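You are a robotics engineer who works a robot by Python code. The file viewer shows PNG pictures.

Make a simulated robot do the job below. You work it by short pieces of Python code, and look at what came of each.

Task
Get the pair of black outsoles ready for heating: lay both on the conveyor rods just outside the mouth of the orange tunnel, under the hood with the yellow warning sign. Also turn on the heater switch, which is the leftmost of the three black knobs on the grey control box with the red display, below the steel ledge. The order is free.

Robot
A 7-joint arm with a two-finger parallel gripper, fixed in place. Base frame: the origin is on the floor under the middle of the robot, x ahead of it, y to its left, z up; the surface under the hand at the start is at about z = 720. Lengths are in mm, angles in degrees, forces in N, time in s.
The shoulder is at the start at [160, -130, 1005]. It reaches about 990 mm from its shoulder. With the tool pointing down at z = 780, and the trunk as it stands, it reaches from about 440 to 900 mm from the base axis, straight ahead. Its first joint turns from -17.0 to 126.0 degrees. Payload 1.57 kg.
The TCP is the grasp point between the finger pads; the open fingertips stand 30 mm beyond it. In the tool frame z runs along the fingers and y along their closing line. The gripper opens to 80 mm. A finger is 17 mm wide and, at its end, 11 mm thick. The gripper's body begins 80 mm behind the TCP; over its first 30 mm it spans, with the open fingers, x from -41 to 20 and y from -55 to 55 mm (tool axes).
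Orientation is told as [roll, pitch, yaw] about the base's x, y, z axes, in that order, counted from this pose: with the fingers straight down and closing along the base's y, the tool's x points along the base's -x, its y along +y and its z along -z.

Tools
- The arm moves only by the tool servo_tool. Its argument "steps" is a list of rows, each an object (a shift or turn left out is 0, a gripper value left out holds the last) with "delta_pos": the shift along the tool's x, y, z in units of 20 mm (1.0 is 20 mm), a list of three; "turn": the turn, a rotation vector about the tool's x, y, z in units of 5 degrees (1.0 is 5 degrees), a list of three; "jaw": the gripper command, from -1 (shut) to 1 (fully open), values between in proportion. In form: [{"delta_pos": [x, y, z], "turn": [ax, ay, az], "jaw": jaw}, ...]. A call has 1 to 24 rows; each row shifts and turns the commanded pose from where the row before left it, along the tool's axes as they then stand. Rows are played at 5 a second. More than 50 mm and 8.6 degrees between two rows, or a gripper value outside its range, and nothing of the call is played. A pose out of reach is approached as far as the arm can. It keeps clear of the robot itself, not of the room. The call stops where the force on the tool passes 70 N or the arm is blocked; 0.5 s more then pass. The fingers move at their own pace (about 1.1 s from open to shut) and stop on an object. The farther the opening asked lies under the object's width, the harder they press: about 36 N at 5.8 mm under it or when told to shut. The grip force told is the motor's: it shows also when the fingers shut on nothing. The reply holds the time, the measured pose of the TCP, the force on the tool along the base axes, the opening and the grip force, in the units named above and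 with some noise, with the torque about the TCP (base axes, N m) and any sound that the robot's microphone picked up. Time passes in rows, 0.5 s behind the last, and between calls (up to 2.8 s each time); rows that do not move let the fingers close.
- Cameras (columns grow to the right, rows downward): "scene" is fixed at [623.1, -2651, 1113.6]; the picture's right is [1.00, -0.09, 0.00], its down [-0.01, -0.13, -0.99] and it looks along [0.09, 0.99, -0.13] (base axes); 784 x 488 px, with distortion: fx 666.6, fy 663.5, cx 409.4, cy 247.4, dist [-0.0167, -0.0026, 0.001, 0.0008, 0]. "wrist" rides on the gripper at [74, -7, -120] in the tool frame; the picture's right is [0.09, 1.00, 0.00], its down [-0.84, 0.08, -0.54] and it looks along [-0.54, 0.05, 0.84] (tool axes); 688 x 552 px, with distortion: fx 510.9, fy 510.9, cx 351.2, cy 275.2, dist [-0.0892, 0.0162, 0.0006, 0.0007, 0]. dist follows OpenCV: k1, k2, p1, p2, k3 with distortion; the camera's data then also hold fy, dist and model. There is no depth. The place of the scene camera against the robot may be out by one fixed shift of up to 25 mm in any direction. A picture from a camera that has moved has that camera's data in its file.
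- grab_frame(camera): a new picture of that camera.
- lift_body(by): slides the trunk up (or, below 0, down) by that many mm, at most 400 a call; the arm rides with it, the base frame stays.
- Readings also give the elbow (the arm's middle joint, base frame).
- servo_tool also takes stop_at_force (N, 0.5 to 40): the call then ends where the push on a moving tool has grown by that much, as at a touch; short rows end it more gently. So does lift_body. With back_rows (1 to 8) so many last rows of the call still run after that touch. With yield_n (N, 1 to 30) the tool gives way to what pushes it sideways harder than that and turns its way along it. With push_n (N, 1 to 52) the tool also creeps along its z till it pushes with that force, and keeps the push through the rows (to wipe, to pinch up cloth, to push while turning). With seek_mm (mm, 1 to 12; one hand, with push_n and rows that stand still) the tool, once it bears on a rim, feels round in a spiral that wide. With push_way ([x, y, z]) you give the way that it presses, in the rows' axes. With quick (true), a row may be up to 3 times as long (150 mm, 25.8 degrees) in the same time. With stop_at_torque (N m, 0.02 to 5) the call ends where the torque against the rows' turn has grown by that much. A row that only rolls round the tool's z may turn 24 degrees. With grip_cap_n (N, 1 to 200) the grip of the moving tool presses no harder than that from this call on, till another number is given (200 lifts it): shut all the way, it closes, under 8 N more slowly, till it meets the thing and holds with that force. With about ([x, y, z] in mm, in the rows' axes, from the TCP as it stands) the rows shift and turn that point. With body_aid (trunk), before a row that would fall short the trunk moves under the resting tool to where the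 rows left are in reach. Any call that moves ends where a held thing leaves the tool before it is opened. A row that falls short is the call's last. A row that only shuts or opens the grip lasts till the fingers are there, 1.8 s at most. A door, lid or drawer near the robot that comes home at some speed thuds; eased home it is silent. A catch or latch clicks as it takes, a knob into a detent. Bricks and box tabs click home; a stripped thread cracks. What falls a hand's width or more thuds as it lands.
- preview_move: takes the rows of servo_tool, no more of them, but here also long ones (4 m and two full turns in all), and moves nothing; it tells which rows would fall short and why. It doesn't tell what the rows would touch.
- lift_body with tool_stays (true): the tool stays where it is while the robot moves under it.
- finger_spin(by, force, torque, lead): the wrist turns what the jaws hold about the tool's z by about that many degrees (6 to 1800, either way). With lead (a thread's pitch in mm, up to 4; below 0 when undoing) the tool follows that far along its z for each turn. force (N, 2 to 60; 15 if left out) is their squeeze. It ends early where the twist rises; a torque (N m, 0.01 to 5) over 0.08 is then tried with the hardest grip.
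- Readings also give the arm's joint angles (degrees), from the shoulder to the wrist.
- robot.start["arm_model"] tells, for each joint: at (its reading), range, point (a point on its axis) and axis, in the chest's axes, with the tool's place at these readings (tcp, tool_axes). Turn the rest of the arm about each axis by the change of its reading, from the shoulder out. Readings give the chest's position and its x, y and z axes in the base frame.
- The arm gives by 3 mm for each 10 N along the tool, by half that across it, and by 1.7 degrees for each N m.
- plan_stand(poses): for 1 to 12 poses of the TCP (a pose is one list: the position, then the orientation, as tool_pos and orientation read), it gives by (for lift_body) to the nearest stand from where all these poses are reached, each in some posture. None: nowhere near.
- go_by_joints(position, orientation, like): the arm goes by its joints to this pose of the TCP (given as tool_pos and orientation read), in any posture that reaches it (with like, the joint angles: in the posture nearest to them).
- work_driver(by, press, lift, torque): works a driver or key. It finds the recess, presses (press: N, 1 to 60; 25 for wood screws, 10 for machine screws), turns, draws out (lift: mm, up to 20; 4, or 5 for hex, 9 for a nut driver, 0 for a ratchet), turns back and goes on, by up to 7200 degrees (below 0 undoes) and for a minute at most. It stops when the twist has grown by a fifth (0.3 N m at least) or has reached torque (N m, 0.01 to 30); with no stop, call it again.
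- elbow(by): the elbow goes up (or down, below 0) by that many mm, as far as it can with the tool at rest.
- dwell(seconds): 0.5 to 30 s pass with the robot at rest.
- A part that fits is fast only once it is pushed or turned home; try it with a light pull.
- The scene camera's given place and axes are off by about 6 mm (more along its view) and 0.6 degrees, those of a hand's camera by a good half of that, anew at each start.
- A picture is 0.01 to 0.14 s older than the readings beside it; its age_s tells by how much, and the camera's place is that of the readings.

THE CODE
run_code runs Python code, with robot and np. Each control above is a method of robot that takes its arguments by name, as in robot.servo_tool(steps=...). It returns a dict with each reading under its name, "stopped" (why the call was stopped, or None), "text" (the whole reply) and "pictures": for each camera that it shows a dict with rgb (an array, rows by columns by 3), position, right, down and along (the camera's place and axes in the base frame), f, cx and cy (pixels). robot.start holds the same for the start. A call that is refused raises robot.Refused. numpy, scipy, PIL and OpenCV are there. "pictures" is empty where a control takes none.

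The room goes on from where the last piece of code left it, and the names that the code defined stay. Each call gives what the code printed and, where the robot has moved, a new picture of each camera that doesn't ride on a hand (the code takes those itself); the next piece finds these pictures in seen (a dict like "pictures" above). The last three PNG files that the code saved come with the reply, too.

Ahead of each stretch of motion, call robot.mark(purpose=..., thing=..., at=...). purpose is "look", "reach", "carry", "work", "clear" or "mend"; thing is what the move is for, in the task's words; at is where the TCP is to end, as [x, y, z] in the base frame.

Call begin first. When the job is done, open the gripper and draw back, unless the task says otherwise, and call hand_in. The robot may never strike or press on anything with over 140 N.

Request:
begin()

```text
The code runs in /workdir/runs/start0.
clock: 0.0
tool_pos: [558.3, 175.7, 943.1]
orientation: [0.0, 0.0, -0.1]
force: [-0.1, 0.2, -0.8]
torque: [0.01, -0.01, 0.0]
finger_gap: 80.1
grasp_force: 0.1
joint angles: [-14.0, 26.3, 30.5, 104.5, -16.3, 53.5, 51.7]
elbow: [357.1, -60.2, 1353.1]
trunk travel left (down, up): [-580.0, 210.0]
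chest position: [161.4, 1.3, 1004.0]
chest axes: [[1.0, 0.0, -0.0005], [0.0, 1.0, -0.0005], [0.0005, 0.0005, 1.0]]
at 0 s; pictures: scene
```

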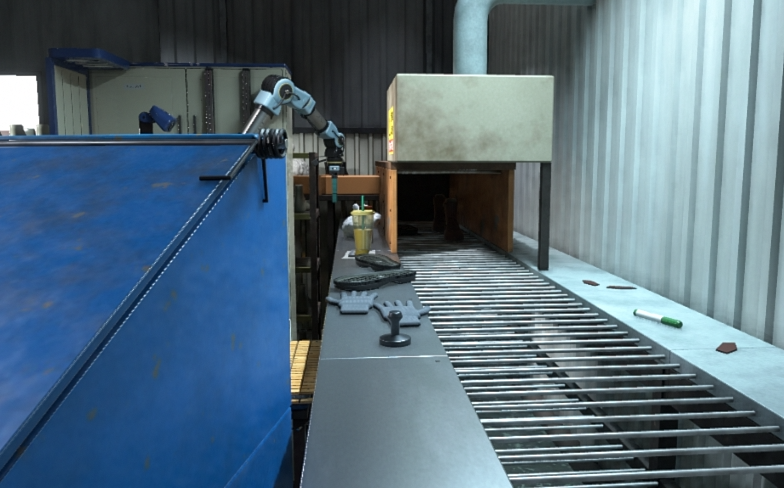

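```python
from PIL import Image
import cv2, json
print({k:(v if k!='pictures' else list(v)) for k,v in robot.start.items()})
def grab(cam):
    r=robot.grab_frame(camera=cam)
    return r['pictures'][cam]
def save(p,name,scale=1,box=None):
    im=Image.fromarray(p['rgb'] if isinstance(p,dict) else p)
    if box: im=im.crop(box)
    if scale!=1: im=im.resize((int(im.width*scale),int(im.height*scale)),Image.LANCZOS)
    im.save(name)
s0=grab('scene'); w0=grab('wrist')
print({k:v for k,v in s0.items() if k!='rgb'})
print({k:v for k,v in w0.items() if k!='rgb'})
save(s0,'s0.png',4,(290,130,560,370))
save(w0,'w0.png',1.5)
```

```text
{'stopped': None, 'text': 'clock: 0.0\ntool_pos: [558.3, 175.7, 943.1]\norientation: [0.0, 0.0, -0.1]\nforce: [-0.1, 0.2, -0.8]\ntorque: [0.01, -0.01, 0.0]\nfinger_gap: 80.1\ngrasp_force: 0.1\njoint angles: [-14.0, 26.3, 30.5, 104.5, -16.3, 53.5, 51.7]\nelbow: [357.1, -60.2, 1353.1]\ntrunk travel left (down, up): [-580.0, 210.0]\nchest position: [161.4, 1.3, 1004.0]\nchest axes: [[1.0, 0.0, -0.0005], [0.0, 1.0, -0.0005], [0.0005, 0.0005, 1.0]]', 'clock': 0.0, 'tool_pos': [558.3, 175.7, 943.1], 'orientation': [0.0, 0.0, -0.1], 'force': [-0.1, 0.2, -0.8], 'torque': [0.01, -0.01, 0.0], 'finger_gap': 80.1, 'grasp_force': 0.1, 'joint angles': [-14.0, 26.3, 30.5, 104.5, -16.3, 53.5, 51.7], 'elbow': [357.1, -60.2, 1353.1], 'trunk travel left (down, up)': [-580.0, 210.0], 'chest position': [161.4, 1.3, 1004.0], 'chest axes': [[1.0, 0.0, -0.0005], [0.0, 1.0, -0.0005], [0.0005, 0.0005, 1.0]], 'pictures': ['scene', 'wrist'], 'arm_model': {'at': [-14.0, 26.3, 30.47, 104.52, -16.29, 53.49, 51.67], 'range': [[-15.0, 124.0], [-18.0, 155.0], [-147.0, 147.0], [2.0, 147.0], [-164.0, 164.0], [-115.0, 115.0], [-172.0, 172.0]], 'point': [[-0.4, -130.4, -99.6], [-0.5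, -130.5, 0.4], [51.4, -117.6, 108.8], [197.0, -61.0, 346.7], [276.5, 21.8, 309.0], [397.8, 175.0, 164.7], [397.9, 175.0, 94.7]], 'axis': [[0.0005, 0.0005, -1.0], [-0.2419, 0.9703, 0.0003], [0.4295, 0.1068, 0.8967], [-0.6497, 0.7262, 0.2248], [0.4995, 0.6307, -0.5939], [-0.7844, 0.6203, -0.001], [0.0016, 0.0004, -1.0]], 'slides': [False, False, False, False, False, False, False], 'tcp': [398.1, 175.1, -60.3], 'tool_axes': [[-1.0, 0.0002, -0.0016], [0.0002, 1.0, 0.0004], [0.0016, 0.0004, -1.0]]}}
{'position': array([  623.1, -2651. ,  1113.6]), 'right': array([ 0.9959, -0.09  ,  0.    ]), 'down': array([-0.0114, -0.1262, -0.9919]), 'along': array([ 0.0892,  0.9879, -0.1267]), 'f': 666.6, 'cx': 409.4, 'cy': 247.4, 'fy': 663.5, 'dist': array([-0.0167, -0.0026,  0.001 ,  0.0008,  0.    ]), 'model': 'radial', 'age_s': 0.068}
{'position': array([ 485.2,  168.8, 1064.4]), 'right': array([-9.250e-02,  9.957e-01, -7.000e-04]), 'down': array([0.8371, 0.0781, 0.5415]), 'along': array([ 0.5392,  0.0496, -0.8407]), 'f': 510.9, 'cx': 351.2, 'cy': 275.2, 'fy': 510.9, 'dist': array([-0.0892,  0.0162,  0.0006,  0.0007,  0.    ]), 'model': 'radial', 'age_s': 0.07}
at 0 s; pictures: s0.png, w0.png
```

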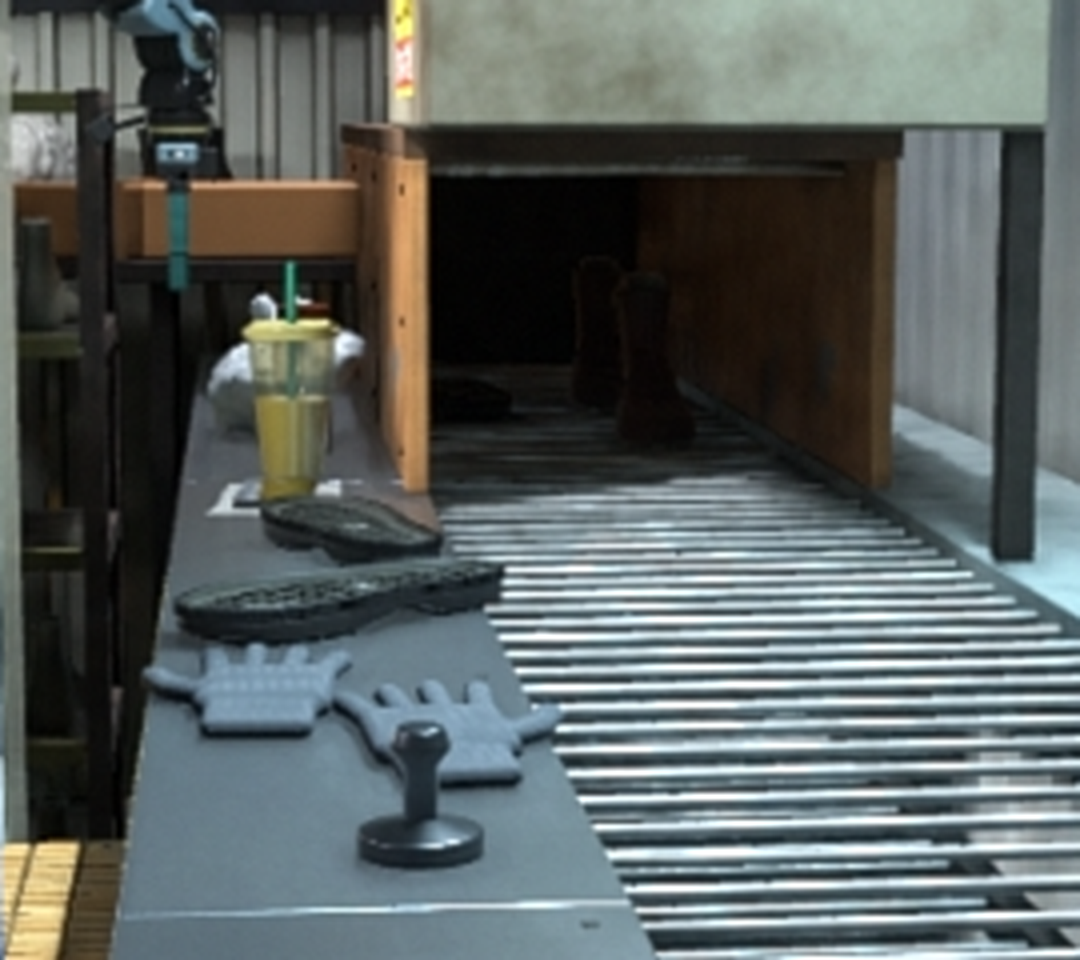

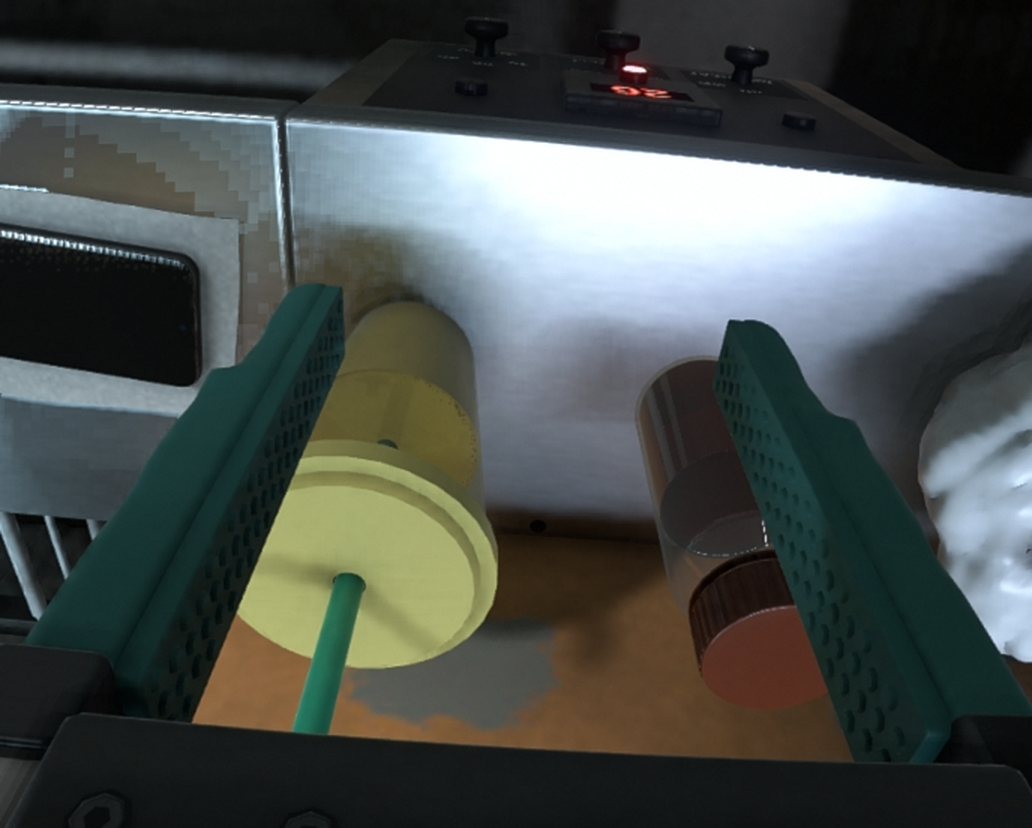

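```python
def K(p): return np.array([[p['f'],0,p['cx']],[0,p.get('fy',p['f']),p['cy']],[0,0,1.]])
def ray(p,u,v):
    n=cv2.undistortPoints(np.array([[[u,v]]],float),K(p),np.array(p['dist'],float))[0,0]
    d=n[0]*np.array(p['right'])+n[1]*np.array(p['down'])+np.array(p['along'])
    return np.array(p['position'],float),d/np.linalg.norm(d)
def hit(p,u,v,val,ax=2):
    o,d=ray(p,u,v); return o+d*(val-o[ax])/d[ax]
def proj(p,P):
    P=np.atleast_2d(np.array(P,float))-np.array(p['position'])
    c=np.stack([P@p['right'],P@p['down'],P@p['along']],1)
    return cv2.projectPoints(c,np.zeros(3),np.zeros(3),K(p),np.array(p['dist'],float))[0][:,0]
def tri(obs):
    A=np.zeros((3,3));b=np.zeros(3)
    for p,u,v in obs:
        o,d=ray(p,u,v);M=np.eye(3)-np.outer(d,d);A+=M;b+=M@o
    X=np.linalg.solve(A,b)
    return X,[np.round(proj(p,X)[0]-[u,v],1) for p,u,v in obs]
def avg(cam,n=6):
    ps=[grab(cam) for i in range(n)]
    p=dict(ps[-1]); p['rgb']=np.mean([q['rgb'].astype(float) for q in ps],0).round().astype(np.uint8)
    p['f32']=np.mean([q['rgb'].astype(float) for q in ps],0)
    return p
from PIL import ImageDraw
def zoom(p,name,box,scale,gamma=1.0,grid=20,pts=None,rot=False):
    a=p.get('f32',p['rgb']).astype(float)
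    a=(255*(a/255)**gamma).clip(0,255).astype(np.uint8)
    im=Image.fromarray(a).crop(box); im=im.resize((int(im.width*scale),int(im.height*scale)),Image.BICUBIC)
    d=ImageDraw.Draw(im)
    if grid:
        for u in range((box[0]//grid+1)*grid,box[2],grid):
            x=(u+0.5-box[0])*scale; d.line([x,0,x,8],fill=(255,255,0)); d.text((x+2,8),str(u),fill=(255,255,0))
        for v in range((box[1]//grid+1)*grid,box[3],grid):
            y=(v+0.5-box[1])*scale; d.line([0,y,8,y],fill=(255,255,0)); d.text((10,y-4),str(v),fill=(255,255,0))
    if pts is not None:
        for u,v in pts:
            x=(u+0.5-box[0])*scale;y=(v+0.5-box[1])*scale
            d.ellipse([x-2,y-2,x+2,y+2],fill=(255,0,255))
    if rot: im=im.rotate(180)
    im.save(name)
s0=avg('scene',10); w0=avg('wrist',10)
zoom(w0,'a.png',(220,0,660,130),3,0.55,rot=True)
zoom(s0,'b.png',(320,230,440,330),10,0.7,grid=10)
zoom(s0,'c.png',(200,40,600,400),3,0.6)
print(robot.start['clock'])
```

```text
0.0
at 0 s; pictures: a.png, b.png, c.png
```

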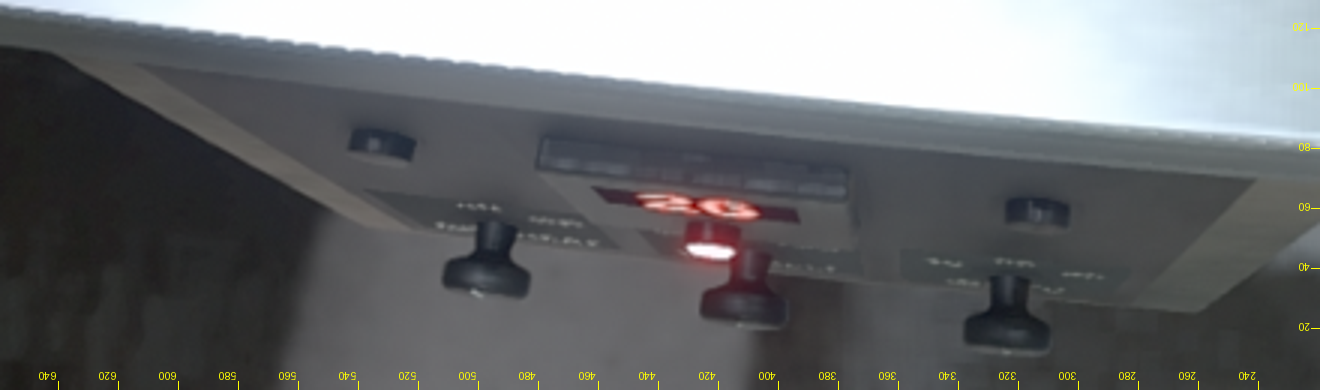

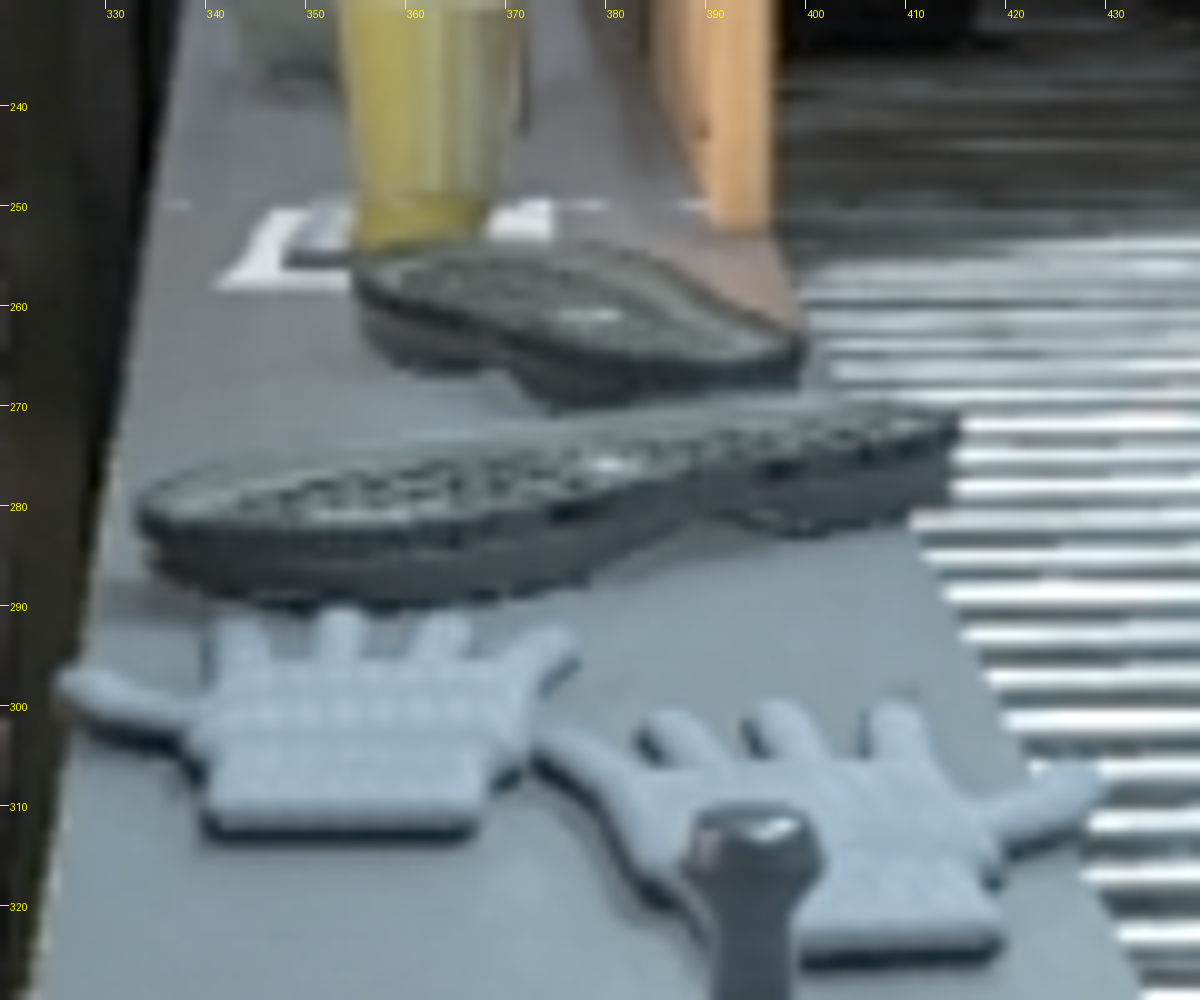

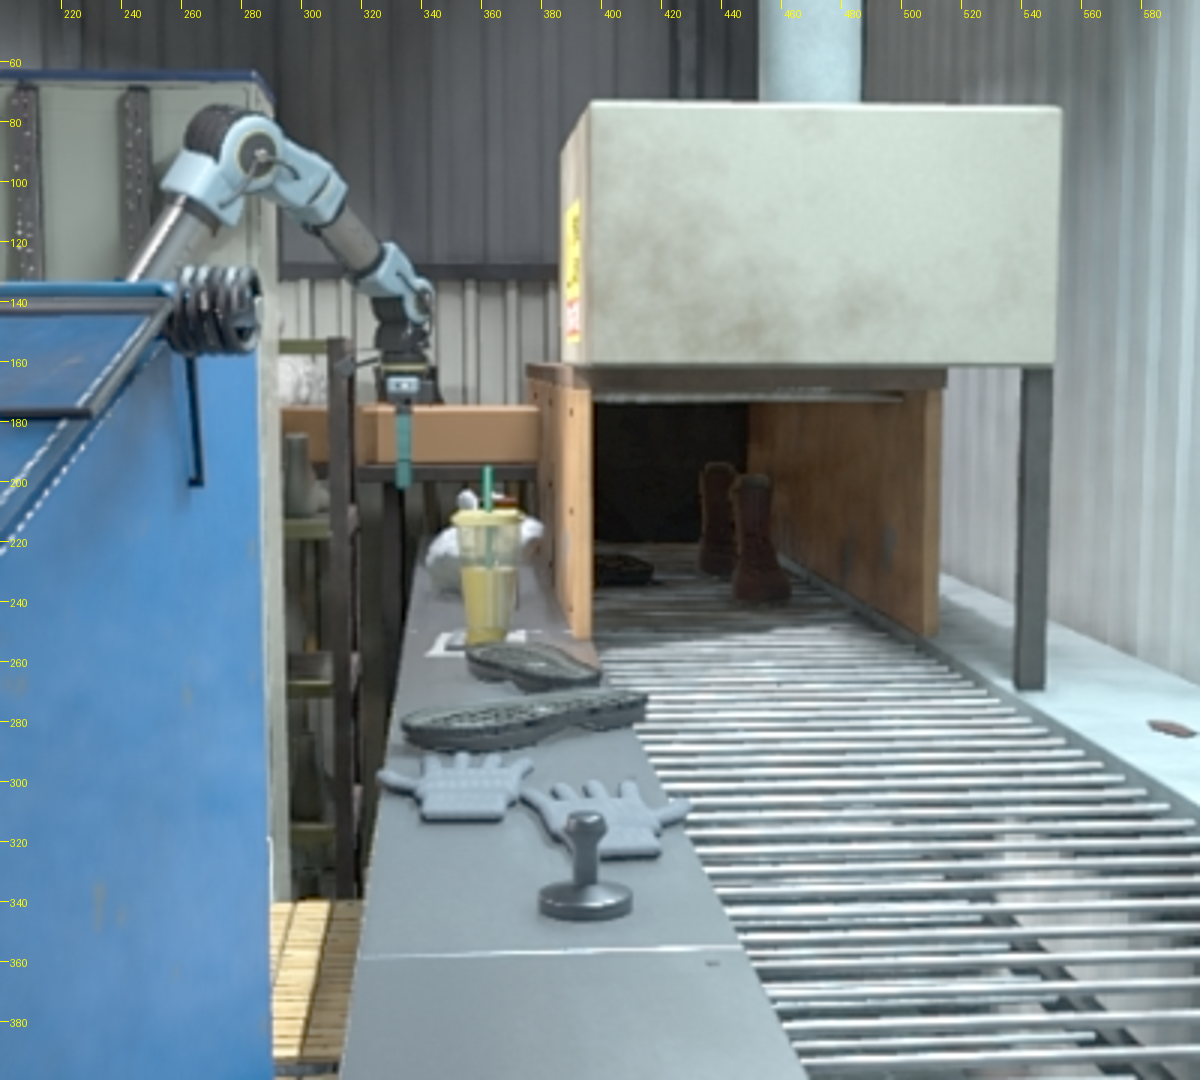

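```python
np.set_printoptions(precision=1,suppress=True,linewidth=150)
print('tcp in scene',proj(s0,[[558.3,175.7,943.1],[558.3,135.7,913.1]]))
for n,(u,v,z) in dict(wallL=(390.5,252.5,720),wallL2=(396.5,252.5,720),wallR=(510,251.5,720),post=(543,269.5,720),ledgeL=(331,268,720),ledgeL2=(320,358,720),ledgeR=(447,355,720),ledgeR2=(410.5,281,720),ledgeR3=(398,258,720),seam=(337,250,720),seam2=(390,250,720),cup=(361,254,720),paper=(341,258,720),paper2=(374,250,720),
   A_heel=(355,256,750),A_toe=(400,264,745),A_b1=(363,267,720),A_b2=(377,270,720),B_toe=(333,281,745),B_heel=(415.5,271,752),B_b1=(355,290,720),B_b2=(399,283,720),glove=(353,291,725)).items():
    print(n,hit(s0,u,v,z))
for n,(u,v,z) in dict(edge1=(190,77,720),edge2=(680,130,720),edge0=(0,65,720),seam2=(195,188,720),wall=(340,346,720),wall2=(430,352,720),cup=(272,200,720),phone=(133,170,728),paper=(160,148,720)).items():
    print(n,hit(w0,u,v,z))
for y in [-200,-300,-400]:
    print(y,[hit(s0,u,v,y,1) for u,v in [(396,161.5),(396,73),(551,161.5),(553,75)]])
for n,(u,v) in dict(k1=(497,36),k2=(412,27),k3=(324,19),b1=(494,55),b3=(323,37)).items():
    print(n,[hit(w0,u,v,x,0) for x in [520,540,560,580]])
```

```text
tcp in scene [[333.8 203.3]
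 [333.6 211. ]]
wallL [801.5 248.4 720. ]
wallL2 [827.7 246.  720. ]
wallR [1332.7  234.3  720. ]
post [1334.  -271.1  720. ]
ledgeL [ 552.3 -165.4  720. ]
ledgeL2 [  560.6 -1331.9   720. ]
ledgeR [  819.5 -1333.7   720. ]
ledgeR2 [ 823.9 -467.8  720. ]
ledgeR3 [821.9  75.5 720. ]
seam [565.7 354.8 720. ]
seam2 [804.5 333.  720. ]
cup [671.4 211.5 720. ]
paper [586.6  96.8 720. ]
paper2 [732.4 339.6 720. ]
A_heel [643.3 -62.2 750. ]
A_toe [ 805.2 -252.3  745. ]
A_b1 [ 672.4 -152.   720. ]
A_b2 [ 722.2 -227.9  720. ]
B_toe [ 569.8 -584.7  745. ]
B_heel [ 841.7 -457.5  752. ]
B_b1 [ 637.9 -610.2  720. ]
B_b2 [ 782.9 -501.5  720. ]
glove [ 631.5 -651.7  725. ]
edge1 [562.4  69.9 720. ]
edge2 [563.6 407.8 720. ]
edge0 [562.2 -58.7 720. ]
seam2 [641.2  68.5 720. ]
wall [781.  186.1 720. ]
wall2 [780.6 266.6 720. ]
cup [646. 125. 720.]
phone [627.4  27.3 728. ]
paper [612.7  45.5 720. ]
-200 [array([ 795.2, -200. , 1118. ]), array([ 795.8, -200. , 1436. ]), array([1375.4, -200. , 1118.3]), array([1374.7, -200. , 1435.9])]
-300 [array([ 788.2, -300. , 1117.8]), array([ 788.8, -300. , 1422.8]), array([1344.7, -300. , 1118.1]), array([1344.1, -300. , 1422.8])]
-400 [array([ 781.1, -400. , 1117.6]), array([ 781.7, -400. , 1409.7]), array([1314. , -400. , 1117.9]), array([1313.4, -400. , 1409.6])]
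k1 [array([520. , 265.6, 713.3]), array([540. , 321.3, 511.6]), array([560. , 376.9, 309.8]), array([580. , 432.5, 108. ])]
k2 [array([520. , 209.9, 718.6]), array([540. , 233.5, 519.8]), array([560. , 257.1, 321.1]), array([580. , 280.7, 122.4])]
k3 [array([520. , 155.1, 723.8]), array([540. , 147.2, 528.1]), array([560. , 139.4, 332.3]), array([580. , 131.5, 136.6])]
b1 [array([520. , 241.7, 801.7]), array([540. , 283.7, 650.8]), array([560. , 325.6, 499.8]), array([580. , 367.5, 348.9])]
b3 [array([520. , 158.3, 802.5]), array([540. , 152.3, 651.9]), array([560. , 146.3, 501.4]), array([580. , 140.3, 350.9])]
at 0 s; pictures: none, as the robot has not moved
```

```python
zoom(s0,'a.png',(300,110,420,220),9,0.7,grid=10)
zoom(s0,'b.png',(290,220,784,488),3,0.8,grid=20)
zoom(s0,'c.png',(370,60,570,290),5,0.7,grid=10)
print(proj(w0,[[558.3,135.7,913.1],[558.3,215.7,913.1]]))
```

```text
[[229.4 203.5]
 [471.6 223.9]]
at 0 s; pictures: a.png, b.png, c.png
```

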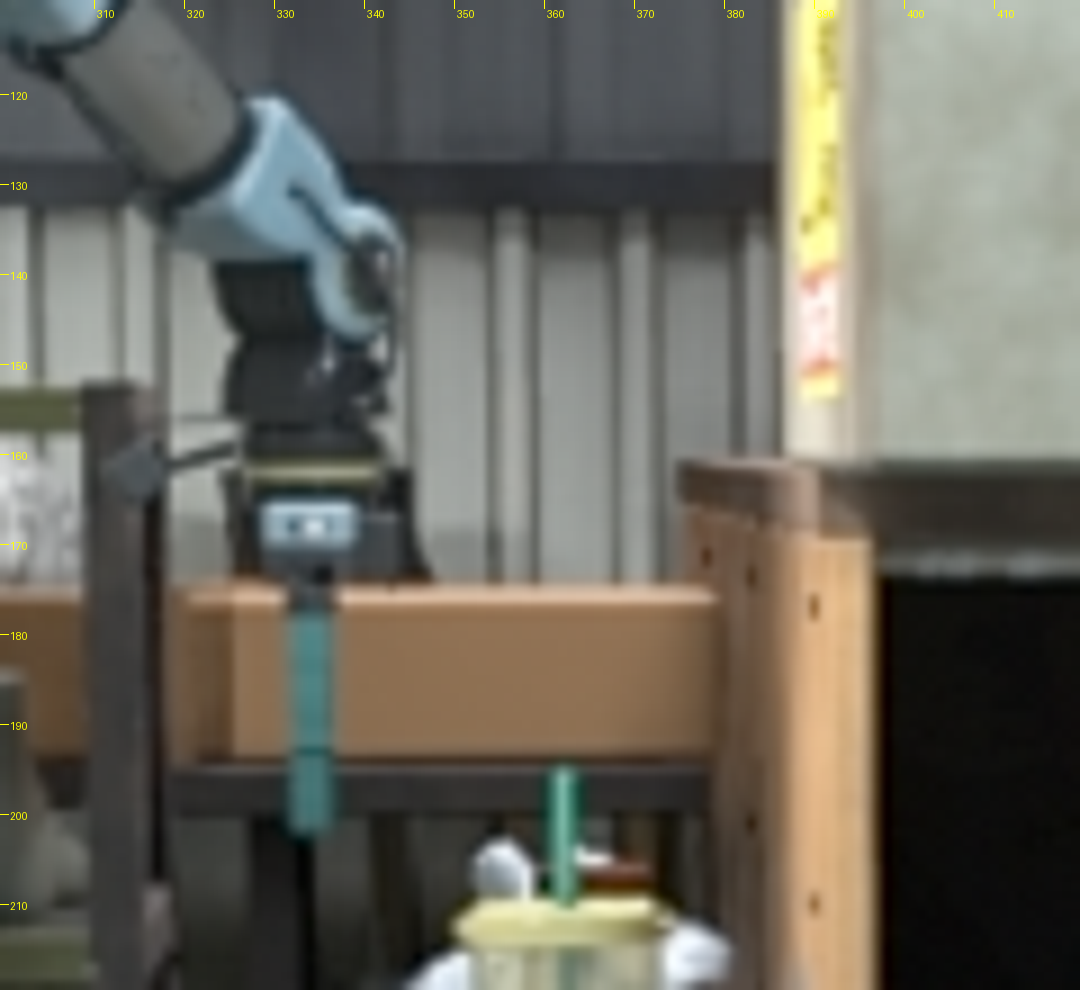

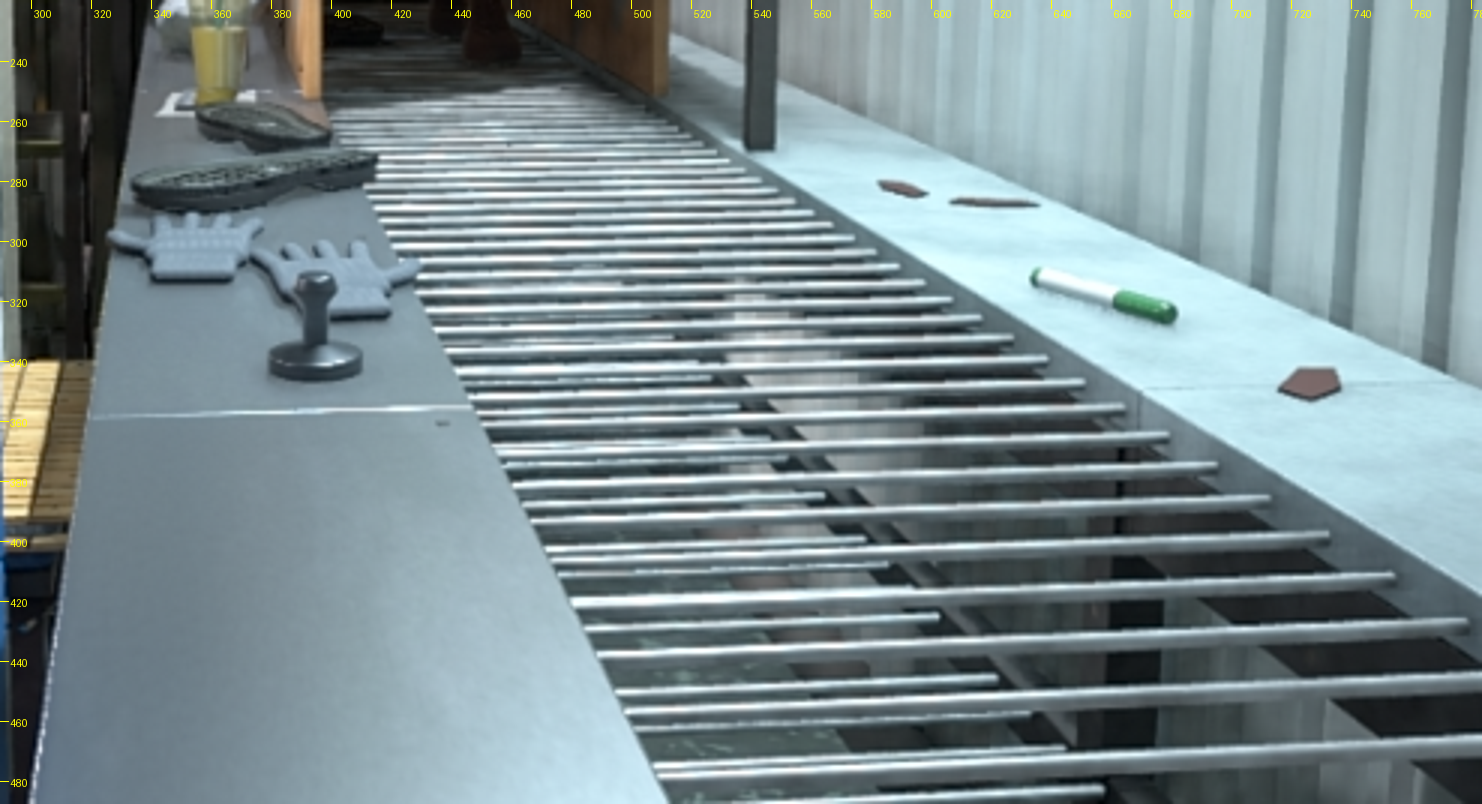

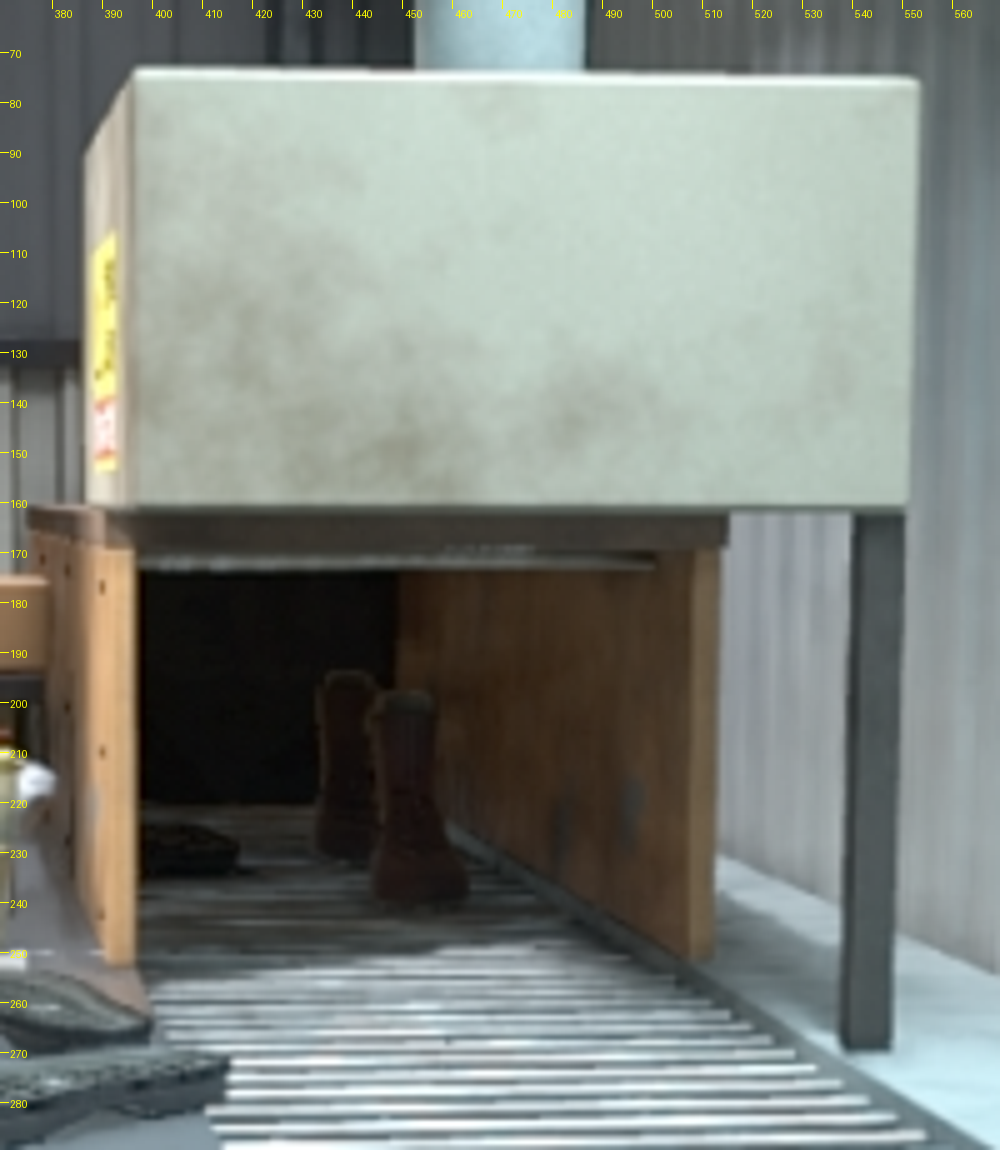

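```python
from scipy.optimize import least_squares
from scipy.spatial.transform import Rotation as Rot
def adj(p,x):
    q=dict(p); R=Rot.from_rotvec(np.radians(x[:3])).as_matrix()
    for k in ['right','down','along']: q[k]=R@np.array(p[k])
    q['position']=np.array(p['position'])+x[3:6]; return q
def b2(x,y): return (x/3+290-.5,y/3+220-.5)
Ll=[b2(30,790),b2(90,419),b2(139,90),b2(72,525)]
Lr=[b2(668,800),b2(473,407),b2(365,188)]
Lf=[b2(1480,596),b2(1142,391),b2(745,152),b2(660,100)]
def res(x):
    q=adj(s0,x); r=[]
    for u,v in Ll: h=hit(q,u,v,720); r.append((h[0]-562.5)/3)
    for u,v in Lr: h=hit(q,u,v,720); r.append((h[0]-x[6])/3)
    for u,v in Lf: h=hit(q,u,v,720); r.append((h[0]-x[7])/4)
    r+=list((proj(q,[558.3,130,913.1])[0]-[334.0,202.0])/0.5)
    r.append((hit(q,337,250,720)[1]-69)/15); r.append((hit(q,388,250,720)[1]-69)/15)
    a=[hit(q,*b2(*t),720)[1] for t in [(92,418),(470,407),(1145,389),(1440,380)]]
    r+=list((np.array(a)-np.mean(a))/5)
    r+=list(x[:3]/0.5); r+=list(x[3:6]/14)
    return np.array(r)
f=least_squares(res,np.array([0,0,0,0,0,0,800,1280.]));print(np.round(f.x,2).tolist(),f.fun)
SX=f.x[:6]; S=adj(s0,SX)
for n,(u,v,z) in dict(wallL=(390.5,252.5,720),wallL2=(396.5,252.5,720),wallR=(510,251.5,720),post=(543,269.5,720),seam=(337,250,720),paper=(341,258,720),paper2=(374,250,720),
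   A_heel=(355,256,750),A_toe=(400,264,745),A_b1=(363,267,720),A_b2=(377,270,720),B_toe=(333,281,745),B_heel=(415.5,271,752),B_b1=(355,290,720),B_b2=(399,283,720),glove=(353,291,725)).items():
    print(n,hit(S,u,v,z))
for y in [-400,-450,-500]:
    print(y,[hit(S,u,v,y,1) for u,v in [(396,161.5),(396,73),(551,161.5),(553,75)]])
print(hit(S,386.5,90,1370), hit(S,362,194,125,1))
# rod ends
for t in [(1468,622),(1394,576),(1330,537),(1270,498),(1217,466),(1169,436),(1124,408),(1085,383)]:
    print(hit(S,*b2(*t),f.x[7],0))
```

```text
[-0.51, 0.08, 0.09, 2.16, 2.46, -12.08, 807.84, 1253.14] [-0.4  0.3  0.3 -0.1  0.2 -0.  -0.2 -0.   0.1 -0.2  0.1  0.1  0.6  0.4 -0.9 -0.3  0.1 -0.1  0.2 -1.   0.2  0.2  0.2  0.2 -0.9]
wallL [782.8 -16.9 720. ]
wallL2 [806.7 -19.1 720. ]
wallR [1264.6  -32.7  720. ]
post [1273.5 -467.8  720. ]
seam [568.4  75.3 720. ]
paper [ 587.6 -145.1  720. ]
paper2 [719.7  61.1 720. ]
A_heel [ 639.5 -299.2  750. ]
A_toe [ 787.8 -460.6  745. ]
A_b1 [ 666.4 -360.4  720. ]
A_b2 [ 712.3 -426.7  720. ]
B_toe [ 572.8 -748.5  745. ]
B_heel [ 821.9 -642.   752. ]
B_b1 [ 635.6 -761.7  720. ]
B_b2 [ 769.3 -666.5  720. ]
glove [ 629.7 -800.2  725. ]
-400 [array([ 779.6, -400. , 1085.2]), array([ 780.5, -400. , 1376.5]), array([1311.7, -400. , 1084.7]), array([1310.6, -400. , 1375.7])]
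-450 [array([ 776.2, -450. , 1085.5]), array([ 777. , -450. , 1370.4]), array([1296.4, -450. , 1085.1]), array([1295.4, -450. , 1369.6])]
-500 [array([ 772.8, -500. , 1085.9]), array([ 773.6, -500. , 1364.3]), array([1281.1, -500. , 1085.5]), array([1280.1, -500. , 1363.5])]
[ 776.4  101.7 1370. ] [674.  125.  947.2]
[ 1253.1 -1763.    703.5]
[ 1253.1 -1701.5   703.1]
[ 1253.1 -1642.1   702.3]
[ 1253.1 -1579.9   702.9]
[ 1253.1 -1519.2   702. ]
[ 1253.1 -1458.6   701.7]
[ 1253.1 -1396.3   701.4]
[ 1253.1 -1337.2   701.6]
at 0 s; pictures: none, as the robot has not moved
```

```python
AM=robot.start['arm_model']
q0=np.array(AM['at']); PT=np.array(AM['point']); AX=np.array(AM['axis']); AX/=np.linalg.norm(AX,axis=1)[:,None]
RNG=np.array(AM['range']); CH0=np.array(robot.start['chest position'])
R0=np.diag([-1.,1,-1])
def ori2R(o): return Rot.from_euler('xyz',o,degrees=True).as_matrix()@R0
def R2ori(R): return Rot.from_matrix(R@R0.T).as_euler('xyz',degrees=True)
def fk(q,ch=CH0):
    R=np.eye(3);t=np.zeros(3);pts=[]
    for i in range(7):
        pts.append(R@PT[i]+t+ch)
        Ri=Rot.from_rotvec(AX[i]*np.radians(q[i]-q0[i])).as_matrix()
        t=R@(PT[i]-Ri@PT[i])+t; R=R@Ri
    return R@np.array(AM['tcp'])+t+ch, R@np.array(AM['tool_axes']).T, np.array(pts)
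def ik(P,R,qs,ch=CH0,w=0.02):
    def r(q):
        p,Rr,_=fk(q,ch)
        return np.r_[p-P,np.degrees(Rot.from_matrix(Rr@R.T).as_rotvec())*4,w*(q-qs)]
    f=least_squares(r,np.clip(qs,RNG[:,0]+.1,RNG[:,1]-.1),bounds=(RNG[:,0],RNG[:,1]))
    return f.x,np.linalg.norm(f.fun[:6])
for a in [2,10,20,30,40,60]:
    q=q0.copy();q[3]=a;p,R,pts=fk(q);print(a,np.linalg.norm(pts[5]-pts[1]))
for pose in [[540,310,540,0,-90,0],[540,310,540,0,-80,0],[540,310,540,0,-90,15],[440,300,620,0,-70,0]]:
    print(pose,robot.plan_stand(poses=[pose]))
    for dz in [0,-100,-200,-300]:
        q,e=ik(np.array(pose[:3]),ori2R(pose[3:]),q0,CH0+[0,0,dz]); print(dz,q,round(e,1),fk(q,CH0+[0,0,dz])[2][3])
```

```text
2 761.2665363296451
10 763.9431267311745
20 762.0736411590743
30 754.4249647352285
40 741.0559462806991
60 697.6119883866314
[540, 310, 540, 0, -90, 0] {'stopped': None, 'text': 'by: None', 'by': None, 'pictures': {}}
0 [ -15.   107.2   54.3   99.8 -164.   106.2  134.9] 122.0 [517.9  -0.7 863.6]
-100 [ -15.   100.5   57.5  108.1 -164.   114.   132. ] 94.1 [531.3   4.1 810.8]
-200 [ -15.    91.9   60.1  114.2 -164.   115.   128.5] 70.9 [540.4   7.5 771.9]
-300 [ -15.    82.8   63.2  118.3 -163.4  115.   124.9] 59.6 [540.    8.4 737.6]
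[540, 310, 540, 0, -80, 0] {'stopped': None, 'text': 'by: None', 'by': None, 'pictures': {}}
0 [ -15.   108.7   56.4   98.7 -164.   103.4  132.7] 89.4 [514.4  -0.8 855. ]
-100 [ -15.   102.6   60.2  107.  -164.   112.   129.7] 62.3 [527.8   4.2 798. ]
-200 [ -15.    95.3   63.9  112.8 -164.   115.   125.7] 42.2 [537.7   8.1 750. ]
-300 [ -15.    82.4   67.7  118.7 -153.6  115.   126.4] 39.9 [539.1   9.5 743.1]
[540, 310, 540, 0, -90, 15] {'stopped': None, 'text': 'by: None', 'by': None, 'pictures': {}}
0 [ -15.   127.7   57.    82.9  -31.8 -103.5  -58.8] 0.0 [447.9 -18.4 741.5]
-100 [ -15.   114.2   55.    99.6  -21.3 -112.5  -61. ] 0.0 [498.7  -5.6 719. ]
-200 [ -15.    86.9   56.6  119.6 -164.   110.3  130.2] 65.2 [542.1   6.6 805.2]
-300 [ -15.    79.7   61.   124.2 -164.   114.7  126.9] 31.5 [538.1   7.2 757.8]
[440, 300, 620, 0, -70, 0] {'stopped': None, 'text': 'by: None', 'by': None, 'pictures': {}}
0 [ -15.   110.2   63.7  114.4 -164.   115.   129.7] 65.9 [511.2   0.9 849.1]
-100 [ -15.    99.6   66.7  122.4 -159.7  115.   129.2] 69.7 [532.7   7.5 821.8]
-200 [ -15.    83.    73.4  129.6 -140.3  115.   134.1] 70.1 [538.7  10.7 842.9]
-300 [ -15.    69.1   81.7  130.7 -124.9  115.   134.1] 58.5 [516.2   5.9 843.2]
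at 0 s; pictures: scene
```

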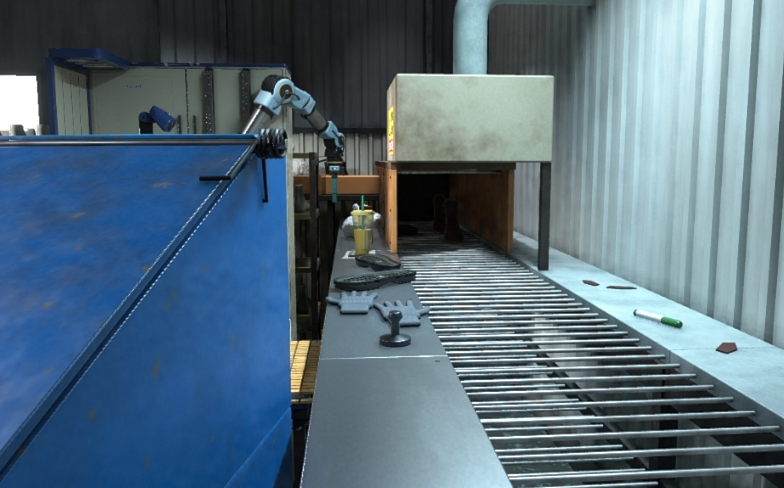

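```python
import time
def Rdir(pitch,yaw,roll=0):
    # pitch: lean from straight down toward heading yaw; roll about tool z
    return Rot.from_euler('ZY',[yaw,-pitch],degrees=True).as_matrix()@R0@Rot.from_euler('z',roll,degrees=True).as_matrix()
t=time.time()
for P in [[535,305,560],[545,330,470]]:
  for pitch in [90,80,70,60]:
    row=[]
    for yaw in [0,10,20,30]:
        r=robot.plan_stand(poses=[P+R2ori(Rdir(pitch,yaw)).tolist()])
        row.append(r['by'])
    print(P,pitch,row,round(time.time()-t))
```

```text
solution.py:74: UserWarning: Gimbal lock detected. Setting third angle to zero since it is not possible to uniquely determine all angles.
[535, 305, 560] 90 [None, None, None, None] 0
[535, 305, 560] 80 [None, None, None, None] 1
[535, 305, 560] 70 [None, None, None, None] 1
[535, 305, 560] 60 [None, None, None, None] 2
[545, 330, 470] 90 [None, None, None, None] 2
[545, 330, 470] 80 [None, None, None, None] 3
[545, 330, 470] 70 [None, None, None, None] 3
[545, 330, 470] 60 [None, None, None, None] 4
at 0 s; pictures: scene
```

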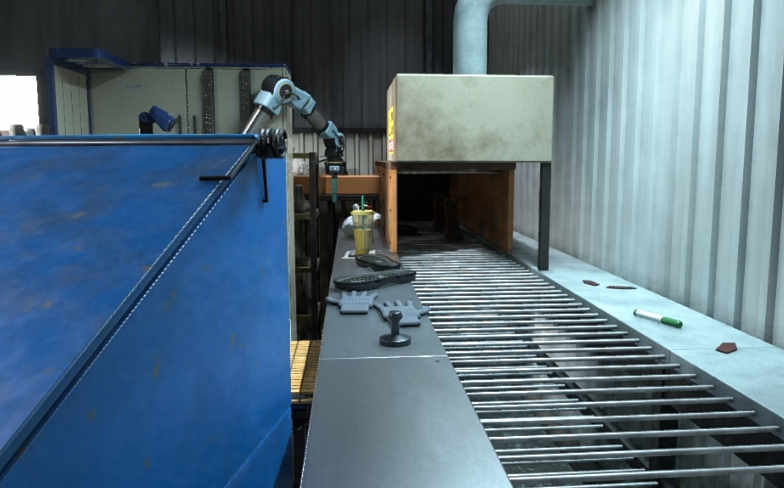

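```python
import warnings; warnings.filterwarnings('ignore')
print(robot.plan_stand(poses=[[558,176,943,0,0,0]]))
print(robot.plan_stand(poses=[[558,176,543,0,0,0]]))
print(robot.plan_stand(poses=[[700,-130,543,0,-80,0]]))
for P in [[535,305,560],[535,150,560]]:
  for roll in [0,90,-90,180]:
   for pitch in [89,75,60,45,30,15,0]:
    row=[]
    for yaw in [0,15,30,45,60]:
        r=robot.plan_stand(poses=[P+R2ori(Rdir(pitch,yaw,roll)).tolist()])
        row.append(r['by'])
    print(P,roll,pitch,row)
```

```text
{'stopped': None, 'text': 'by: 0.0', 'by': 0.0, 'pictures': {}}
{'stopped': None, 'text': 'by: 0.0', 'by': 0.0, 'pictures': {}}
{'stopped': None, 'text': 'by: 0.0', 'by': 0.0, 'pictures': {}}
[535, 305, 560] 0 89 [None, None, None, None, None]
[535, 305, 560] 0 75 [None, None, None, None, 0.0]
[535, 305, 560] 0 60 [None, None, None, None, 0.0]
[535, 305, 560] 0 45 [None, None, None, None, 0.0]
[535, 305, 560] 0 30 [0.0, 0.0, 0.0, 0.0, 0.0]
[535, 305, 560] 0 15 [0.0, 0.0, 0.0, 0.0, 0.0]
[535, 305, 560] 0 0 [0.0, 0.0, 0.0, 0.0, 0.0]
[535, 305, 560] 90 89 [None, None, None, None, None]
[535, 305, 560] 90 75 [None, None, None, None, 0.0]
[535, 305, 560] 90 60 [None, None, None, None, 0.0]
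[535, 305, 560] 90 45 [None, None, None, None, 0.0]
[535, 305, 560] 90 30 [0.0, 0.0, 0.0, 0.0, 0.0]
[535, 305, 560] 90 15 [0.0, 0.0, 0.0, 0.0, 0.0]
[535, 305, 560] 90 0 [0.0, 0.0, 0.0, 0.0, 0.0]
[535, 305, 560] -90 89 [None, None, None, None, None]
[535, 305, 560] -90 75 [None, None, None, None, 0.0]
[535, 305, 560] -90 60 [None, None, None, None, 0.0]
[535, 305, 560] -90 45 [None, None, None, None, 0.0]
[535, 305, 560] -90 30 [0.0, 0.0, 0.0, 0.0, 0.0]
[535, 305, 560] -90 15 [0.0, 0.0, 0.0, 0.0, 0.0]
[535, 305, 560] -90 0 [0.0, 0.0, 0.0, 0.0, 0.0]
[535, 305, 560] 180 89 [None, None, None, None, None]
[535, 305, 560] 180 75 [None, None, None, None, 0.0]
[535, 305, 560] 180 60 [None, None, None, None, 0.0]
[535, 305, 560] 180 45 [None, None, None, None, 0.0]
[535, 305, 560] 180 30 [0.0, 0.0, 0.0, 0.0, 0.0]
[535, 305, 560] 180 15 [0.0, 0.0, 0.0, 0.0, 0.0]
[535, 305, 560] 180 0 [0.0, 0.0, 0.0, 0.0, 0.0]
[535, 150, 560] 0 89 [None, None, None, None, 0.0]
[535, 150, 560] 0 75 [None, None, None, None, 0.0]
[535, 150, 560] 0 60 [None, None, None, None, 0.0]
[535, 150, 560] 0 45 [None, None, None, None, 0.0]
[535, 150, 560] 0 30 [None, 0.0, 0.0, 0.0, 0.0]
[535, 150, 560] 0 15 [0.0, 0.0, 0.0, 0.0, 0.0]
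[535, 150, 560] 0 0 [0.0, 0.0, 0.0, 0.0, 0.0]
[535, 150, 560] 90 89 [None, None, None, None, None]
[535, 150, 560] 90 75 [None, None, None, None, 0.0]
[535, 150, 560] 90 60 [None, None, None, None, 0.0]
[535, 150, 560] 90 45 [None, None, None, None, 0.0]
[535, 150, 560] 90 30 [None, 0.0, 0.0, 0.0, 0.0]
[535, 150, 560] 90 15 [0.0, 0.0, 0.0, 0.0, 0.0]
[535, 150, 560] 90 0 [0.0, 0.0, 0.0, 0.0, 0.0]
[535, 150, 560] -90 89 [None, None, None, None, 0.0]
[535, 150, 560] -90 75 [None, None, None, None, 0.0]
[535, 150, 560] -90 60 [None, None, None, None, 0.0]
[535, 150, 560] -90 45 [None, None, None, None, 0.0]
[535, 150, 560] -90 30 [None, 0.0, 0.0, 0.0, 0.0]
[535, 150, 560] -90 15 [0.0, 0.0, 0.0, 0.0, 0.0]
[535, 150, 560] -90 0 [0.0, 0.0, 0.0, 0.0, 0.0]
[535, 150, 560] 180 89 [None, None, None, None, 0.0]
[535, 150, 560] 180 75 [None, None, None, None, 0.0]
[535, 150, 560] 180 60 [None, None, None, None, 0.0]
[535, 150, 560] 180 45 [None, None, None, 200.0, 0.0]
[535, 150, 560] 180 30 [None, 0.0, 0.0, 0.0, 0.0]
[535, 150, 560] 180 15 [0.0, 0.0, 0.0, 0.0, 0.0]
[535, 150, 560] 180 0 [0.0, 0.0, 0.0, 0.0, 0.0]
at 0 s; pictures: scene
```

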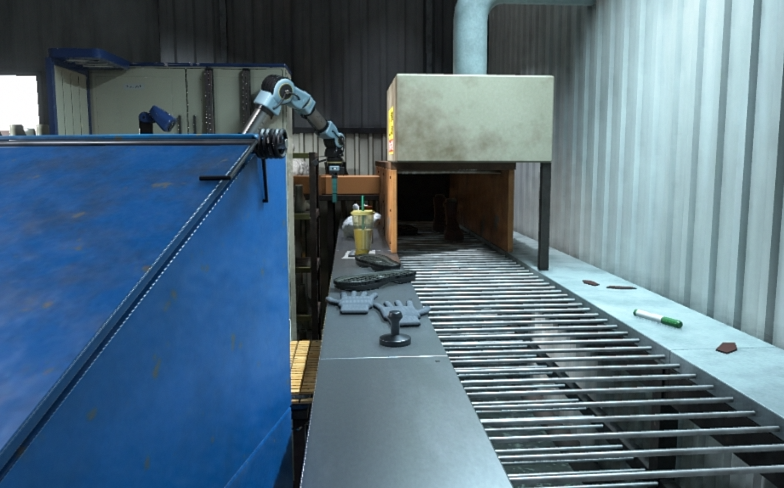

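```python
cur=dict(robot.start)
def pose(r=None):
    r=r or cur
    return np.array(r['tool_pos'],float),ori2R(r['orientation'])
def rows_from(poses,start=None,jaws=None):
    p,R=start or pose(); out=[]
    for i,(P,Q) in enumerate(poses):
        row={'delta_pos':(R.T@(np.array(P)-p)/20).tolist(),'turn':(np.degrees(Rot.from_matrix(R.T@Q).as_rotvec())/5).tolist()}
        if jaws is not None and jaws[i] is not None: row['jaw']=float(jaws[i])
        out.append(row); p,R=np.array(P,float),Q
    return out
for pitch,yaw in [(89,0),(60,15),(45,30)]:
    r=robot.preview_move(steps=rows_from([([470,250,850],Rdir(10,0)),([480,300,650],Rdir(20,yaw)),([535,305,560],Rdir(pitch,yaw))]))
    print(r['text'])
for P in [[535,305,560],[545,330,480]]:
  print(P)
  for pitch in [89,75,60,50,45,40,35,30]:
    row=[]
    for yaw in [-40,-20,0,20,40,50,55,60,70]:
        r=robot.plan_stand(poses=[P+R2ori(Rdir(pitch,yaw,0)).tolist()])
        row.append(r['by'])
    print(pitch,row)
```

```text
would fall short: row 1, 2, 3 (row 1: the arm would meet the robot's body; short by 46.0 mm and 3.0 degrees; no clear posture reaches the last pose from here; with body_aid the robot looks for a place from which the rows are in reach)
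would fall short: row 1, 2, 3 (row 1: the arm would meet the robot's body; short by 46.0 mm and 3.0 degrees; no clear posture reaches the last pose from here; it does with the tool turned by [-8.0, 29.0, 0.0] degrees about the base axes; with body_aid the robot looks for a place from which the rows are in reach)
would fall short: row 1, 2, 3 (row 1: the arm would meet the robot's body; short by 46.0 mm and 3.0 degrees; no clear posture reaches the last pose from here; it does with the tool turned by [-8.0, 13.0, 0.0] degrees about the base axes; with body_aid the robot looks for a place from which the rows are in reach)
[535, 305, 560]
89 [None, None, None, None, None, None, None, None, 0.0]
75 [None, None, None, None, None, None, None, 0.0, 0.0]
60 [None, None, None, None, None, None, 0.0, 0.0, 0.0]
50 [None, None, None, None, None, 0.0, 0.0, 0.0, 0.0]
45 [None, None, None, None, None, 0.0, 0.0, 0.0, 0.0]
40 [None, None, None, None, 0.0, 0.0, 0.0, 0.0, 0.0]
35 [None, -100.0, None, None, 0.0, 0.0, 0.0, 0.0, 0.0]
30 [None, 0.0, 0.0, 0.0, 0.0, 0.0, 0.0, 0.0, 0.0]
[545, 330, 480]
89 [None, None, None, None, None, None, None, -100.0, -100.0]
75 [None, None, None, None, None, None, None, 0.0, 0.0]
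60 [None, None, None, None, None, None, 0.0, 0.0, 0.0]
50 [None, None, None, None, None, 0.0, 0.0, 0.0, 0.0]
45 [None, None, None, None, 0.0, 0.0, 0.0, 0.0, 0.0]
40 [None, None, None, None, 0.0, 0.0, 0.0, 0.0, 0.0]
35 [None, None, -100.0, 0.0, 0.0, 0.0, 0.0, 0.0, 0.0]
30 [None, None, -100.0, 0.0, 0.0, 0.0, 0.0, 0.0, 0.0]
at 0 s; pictures: scene
```

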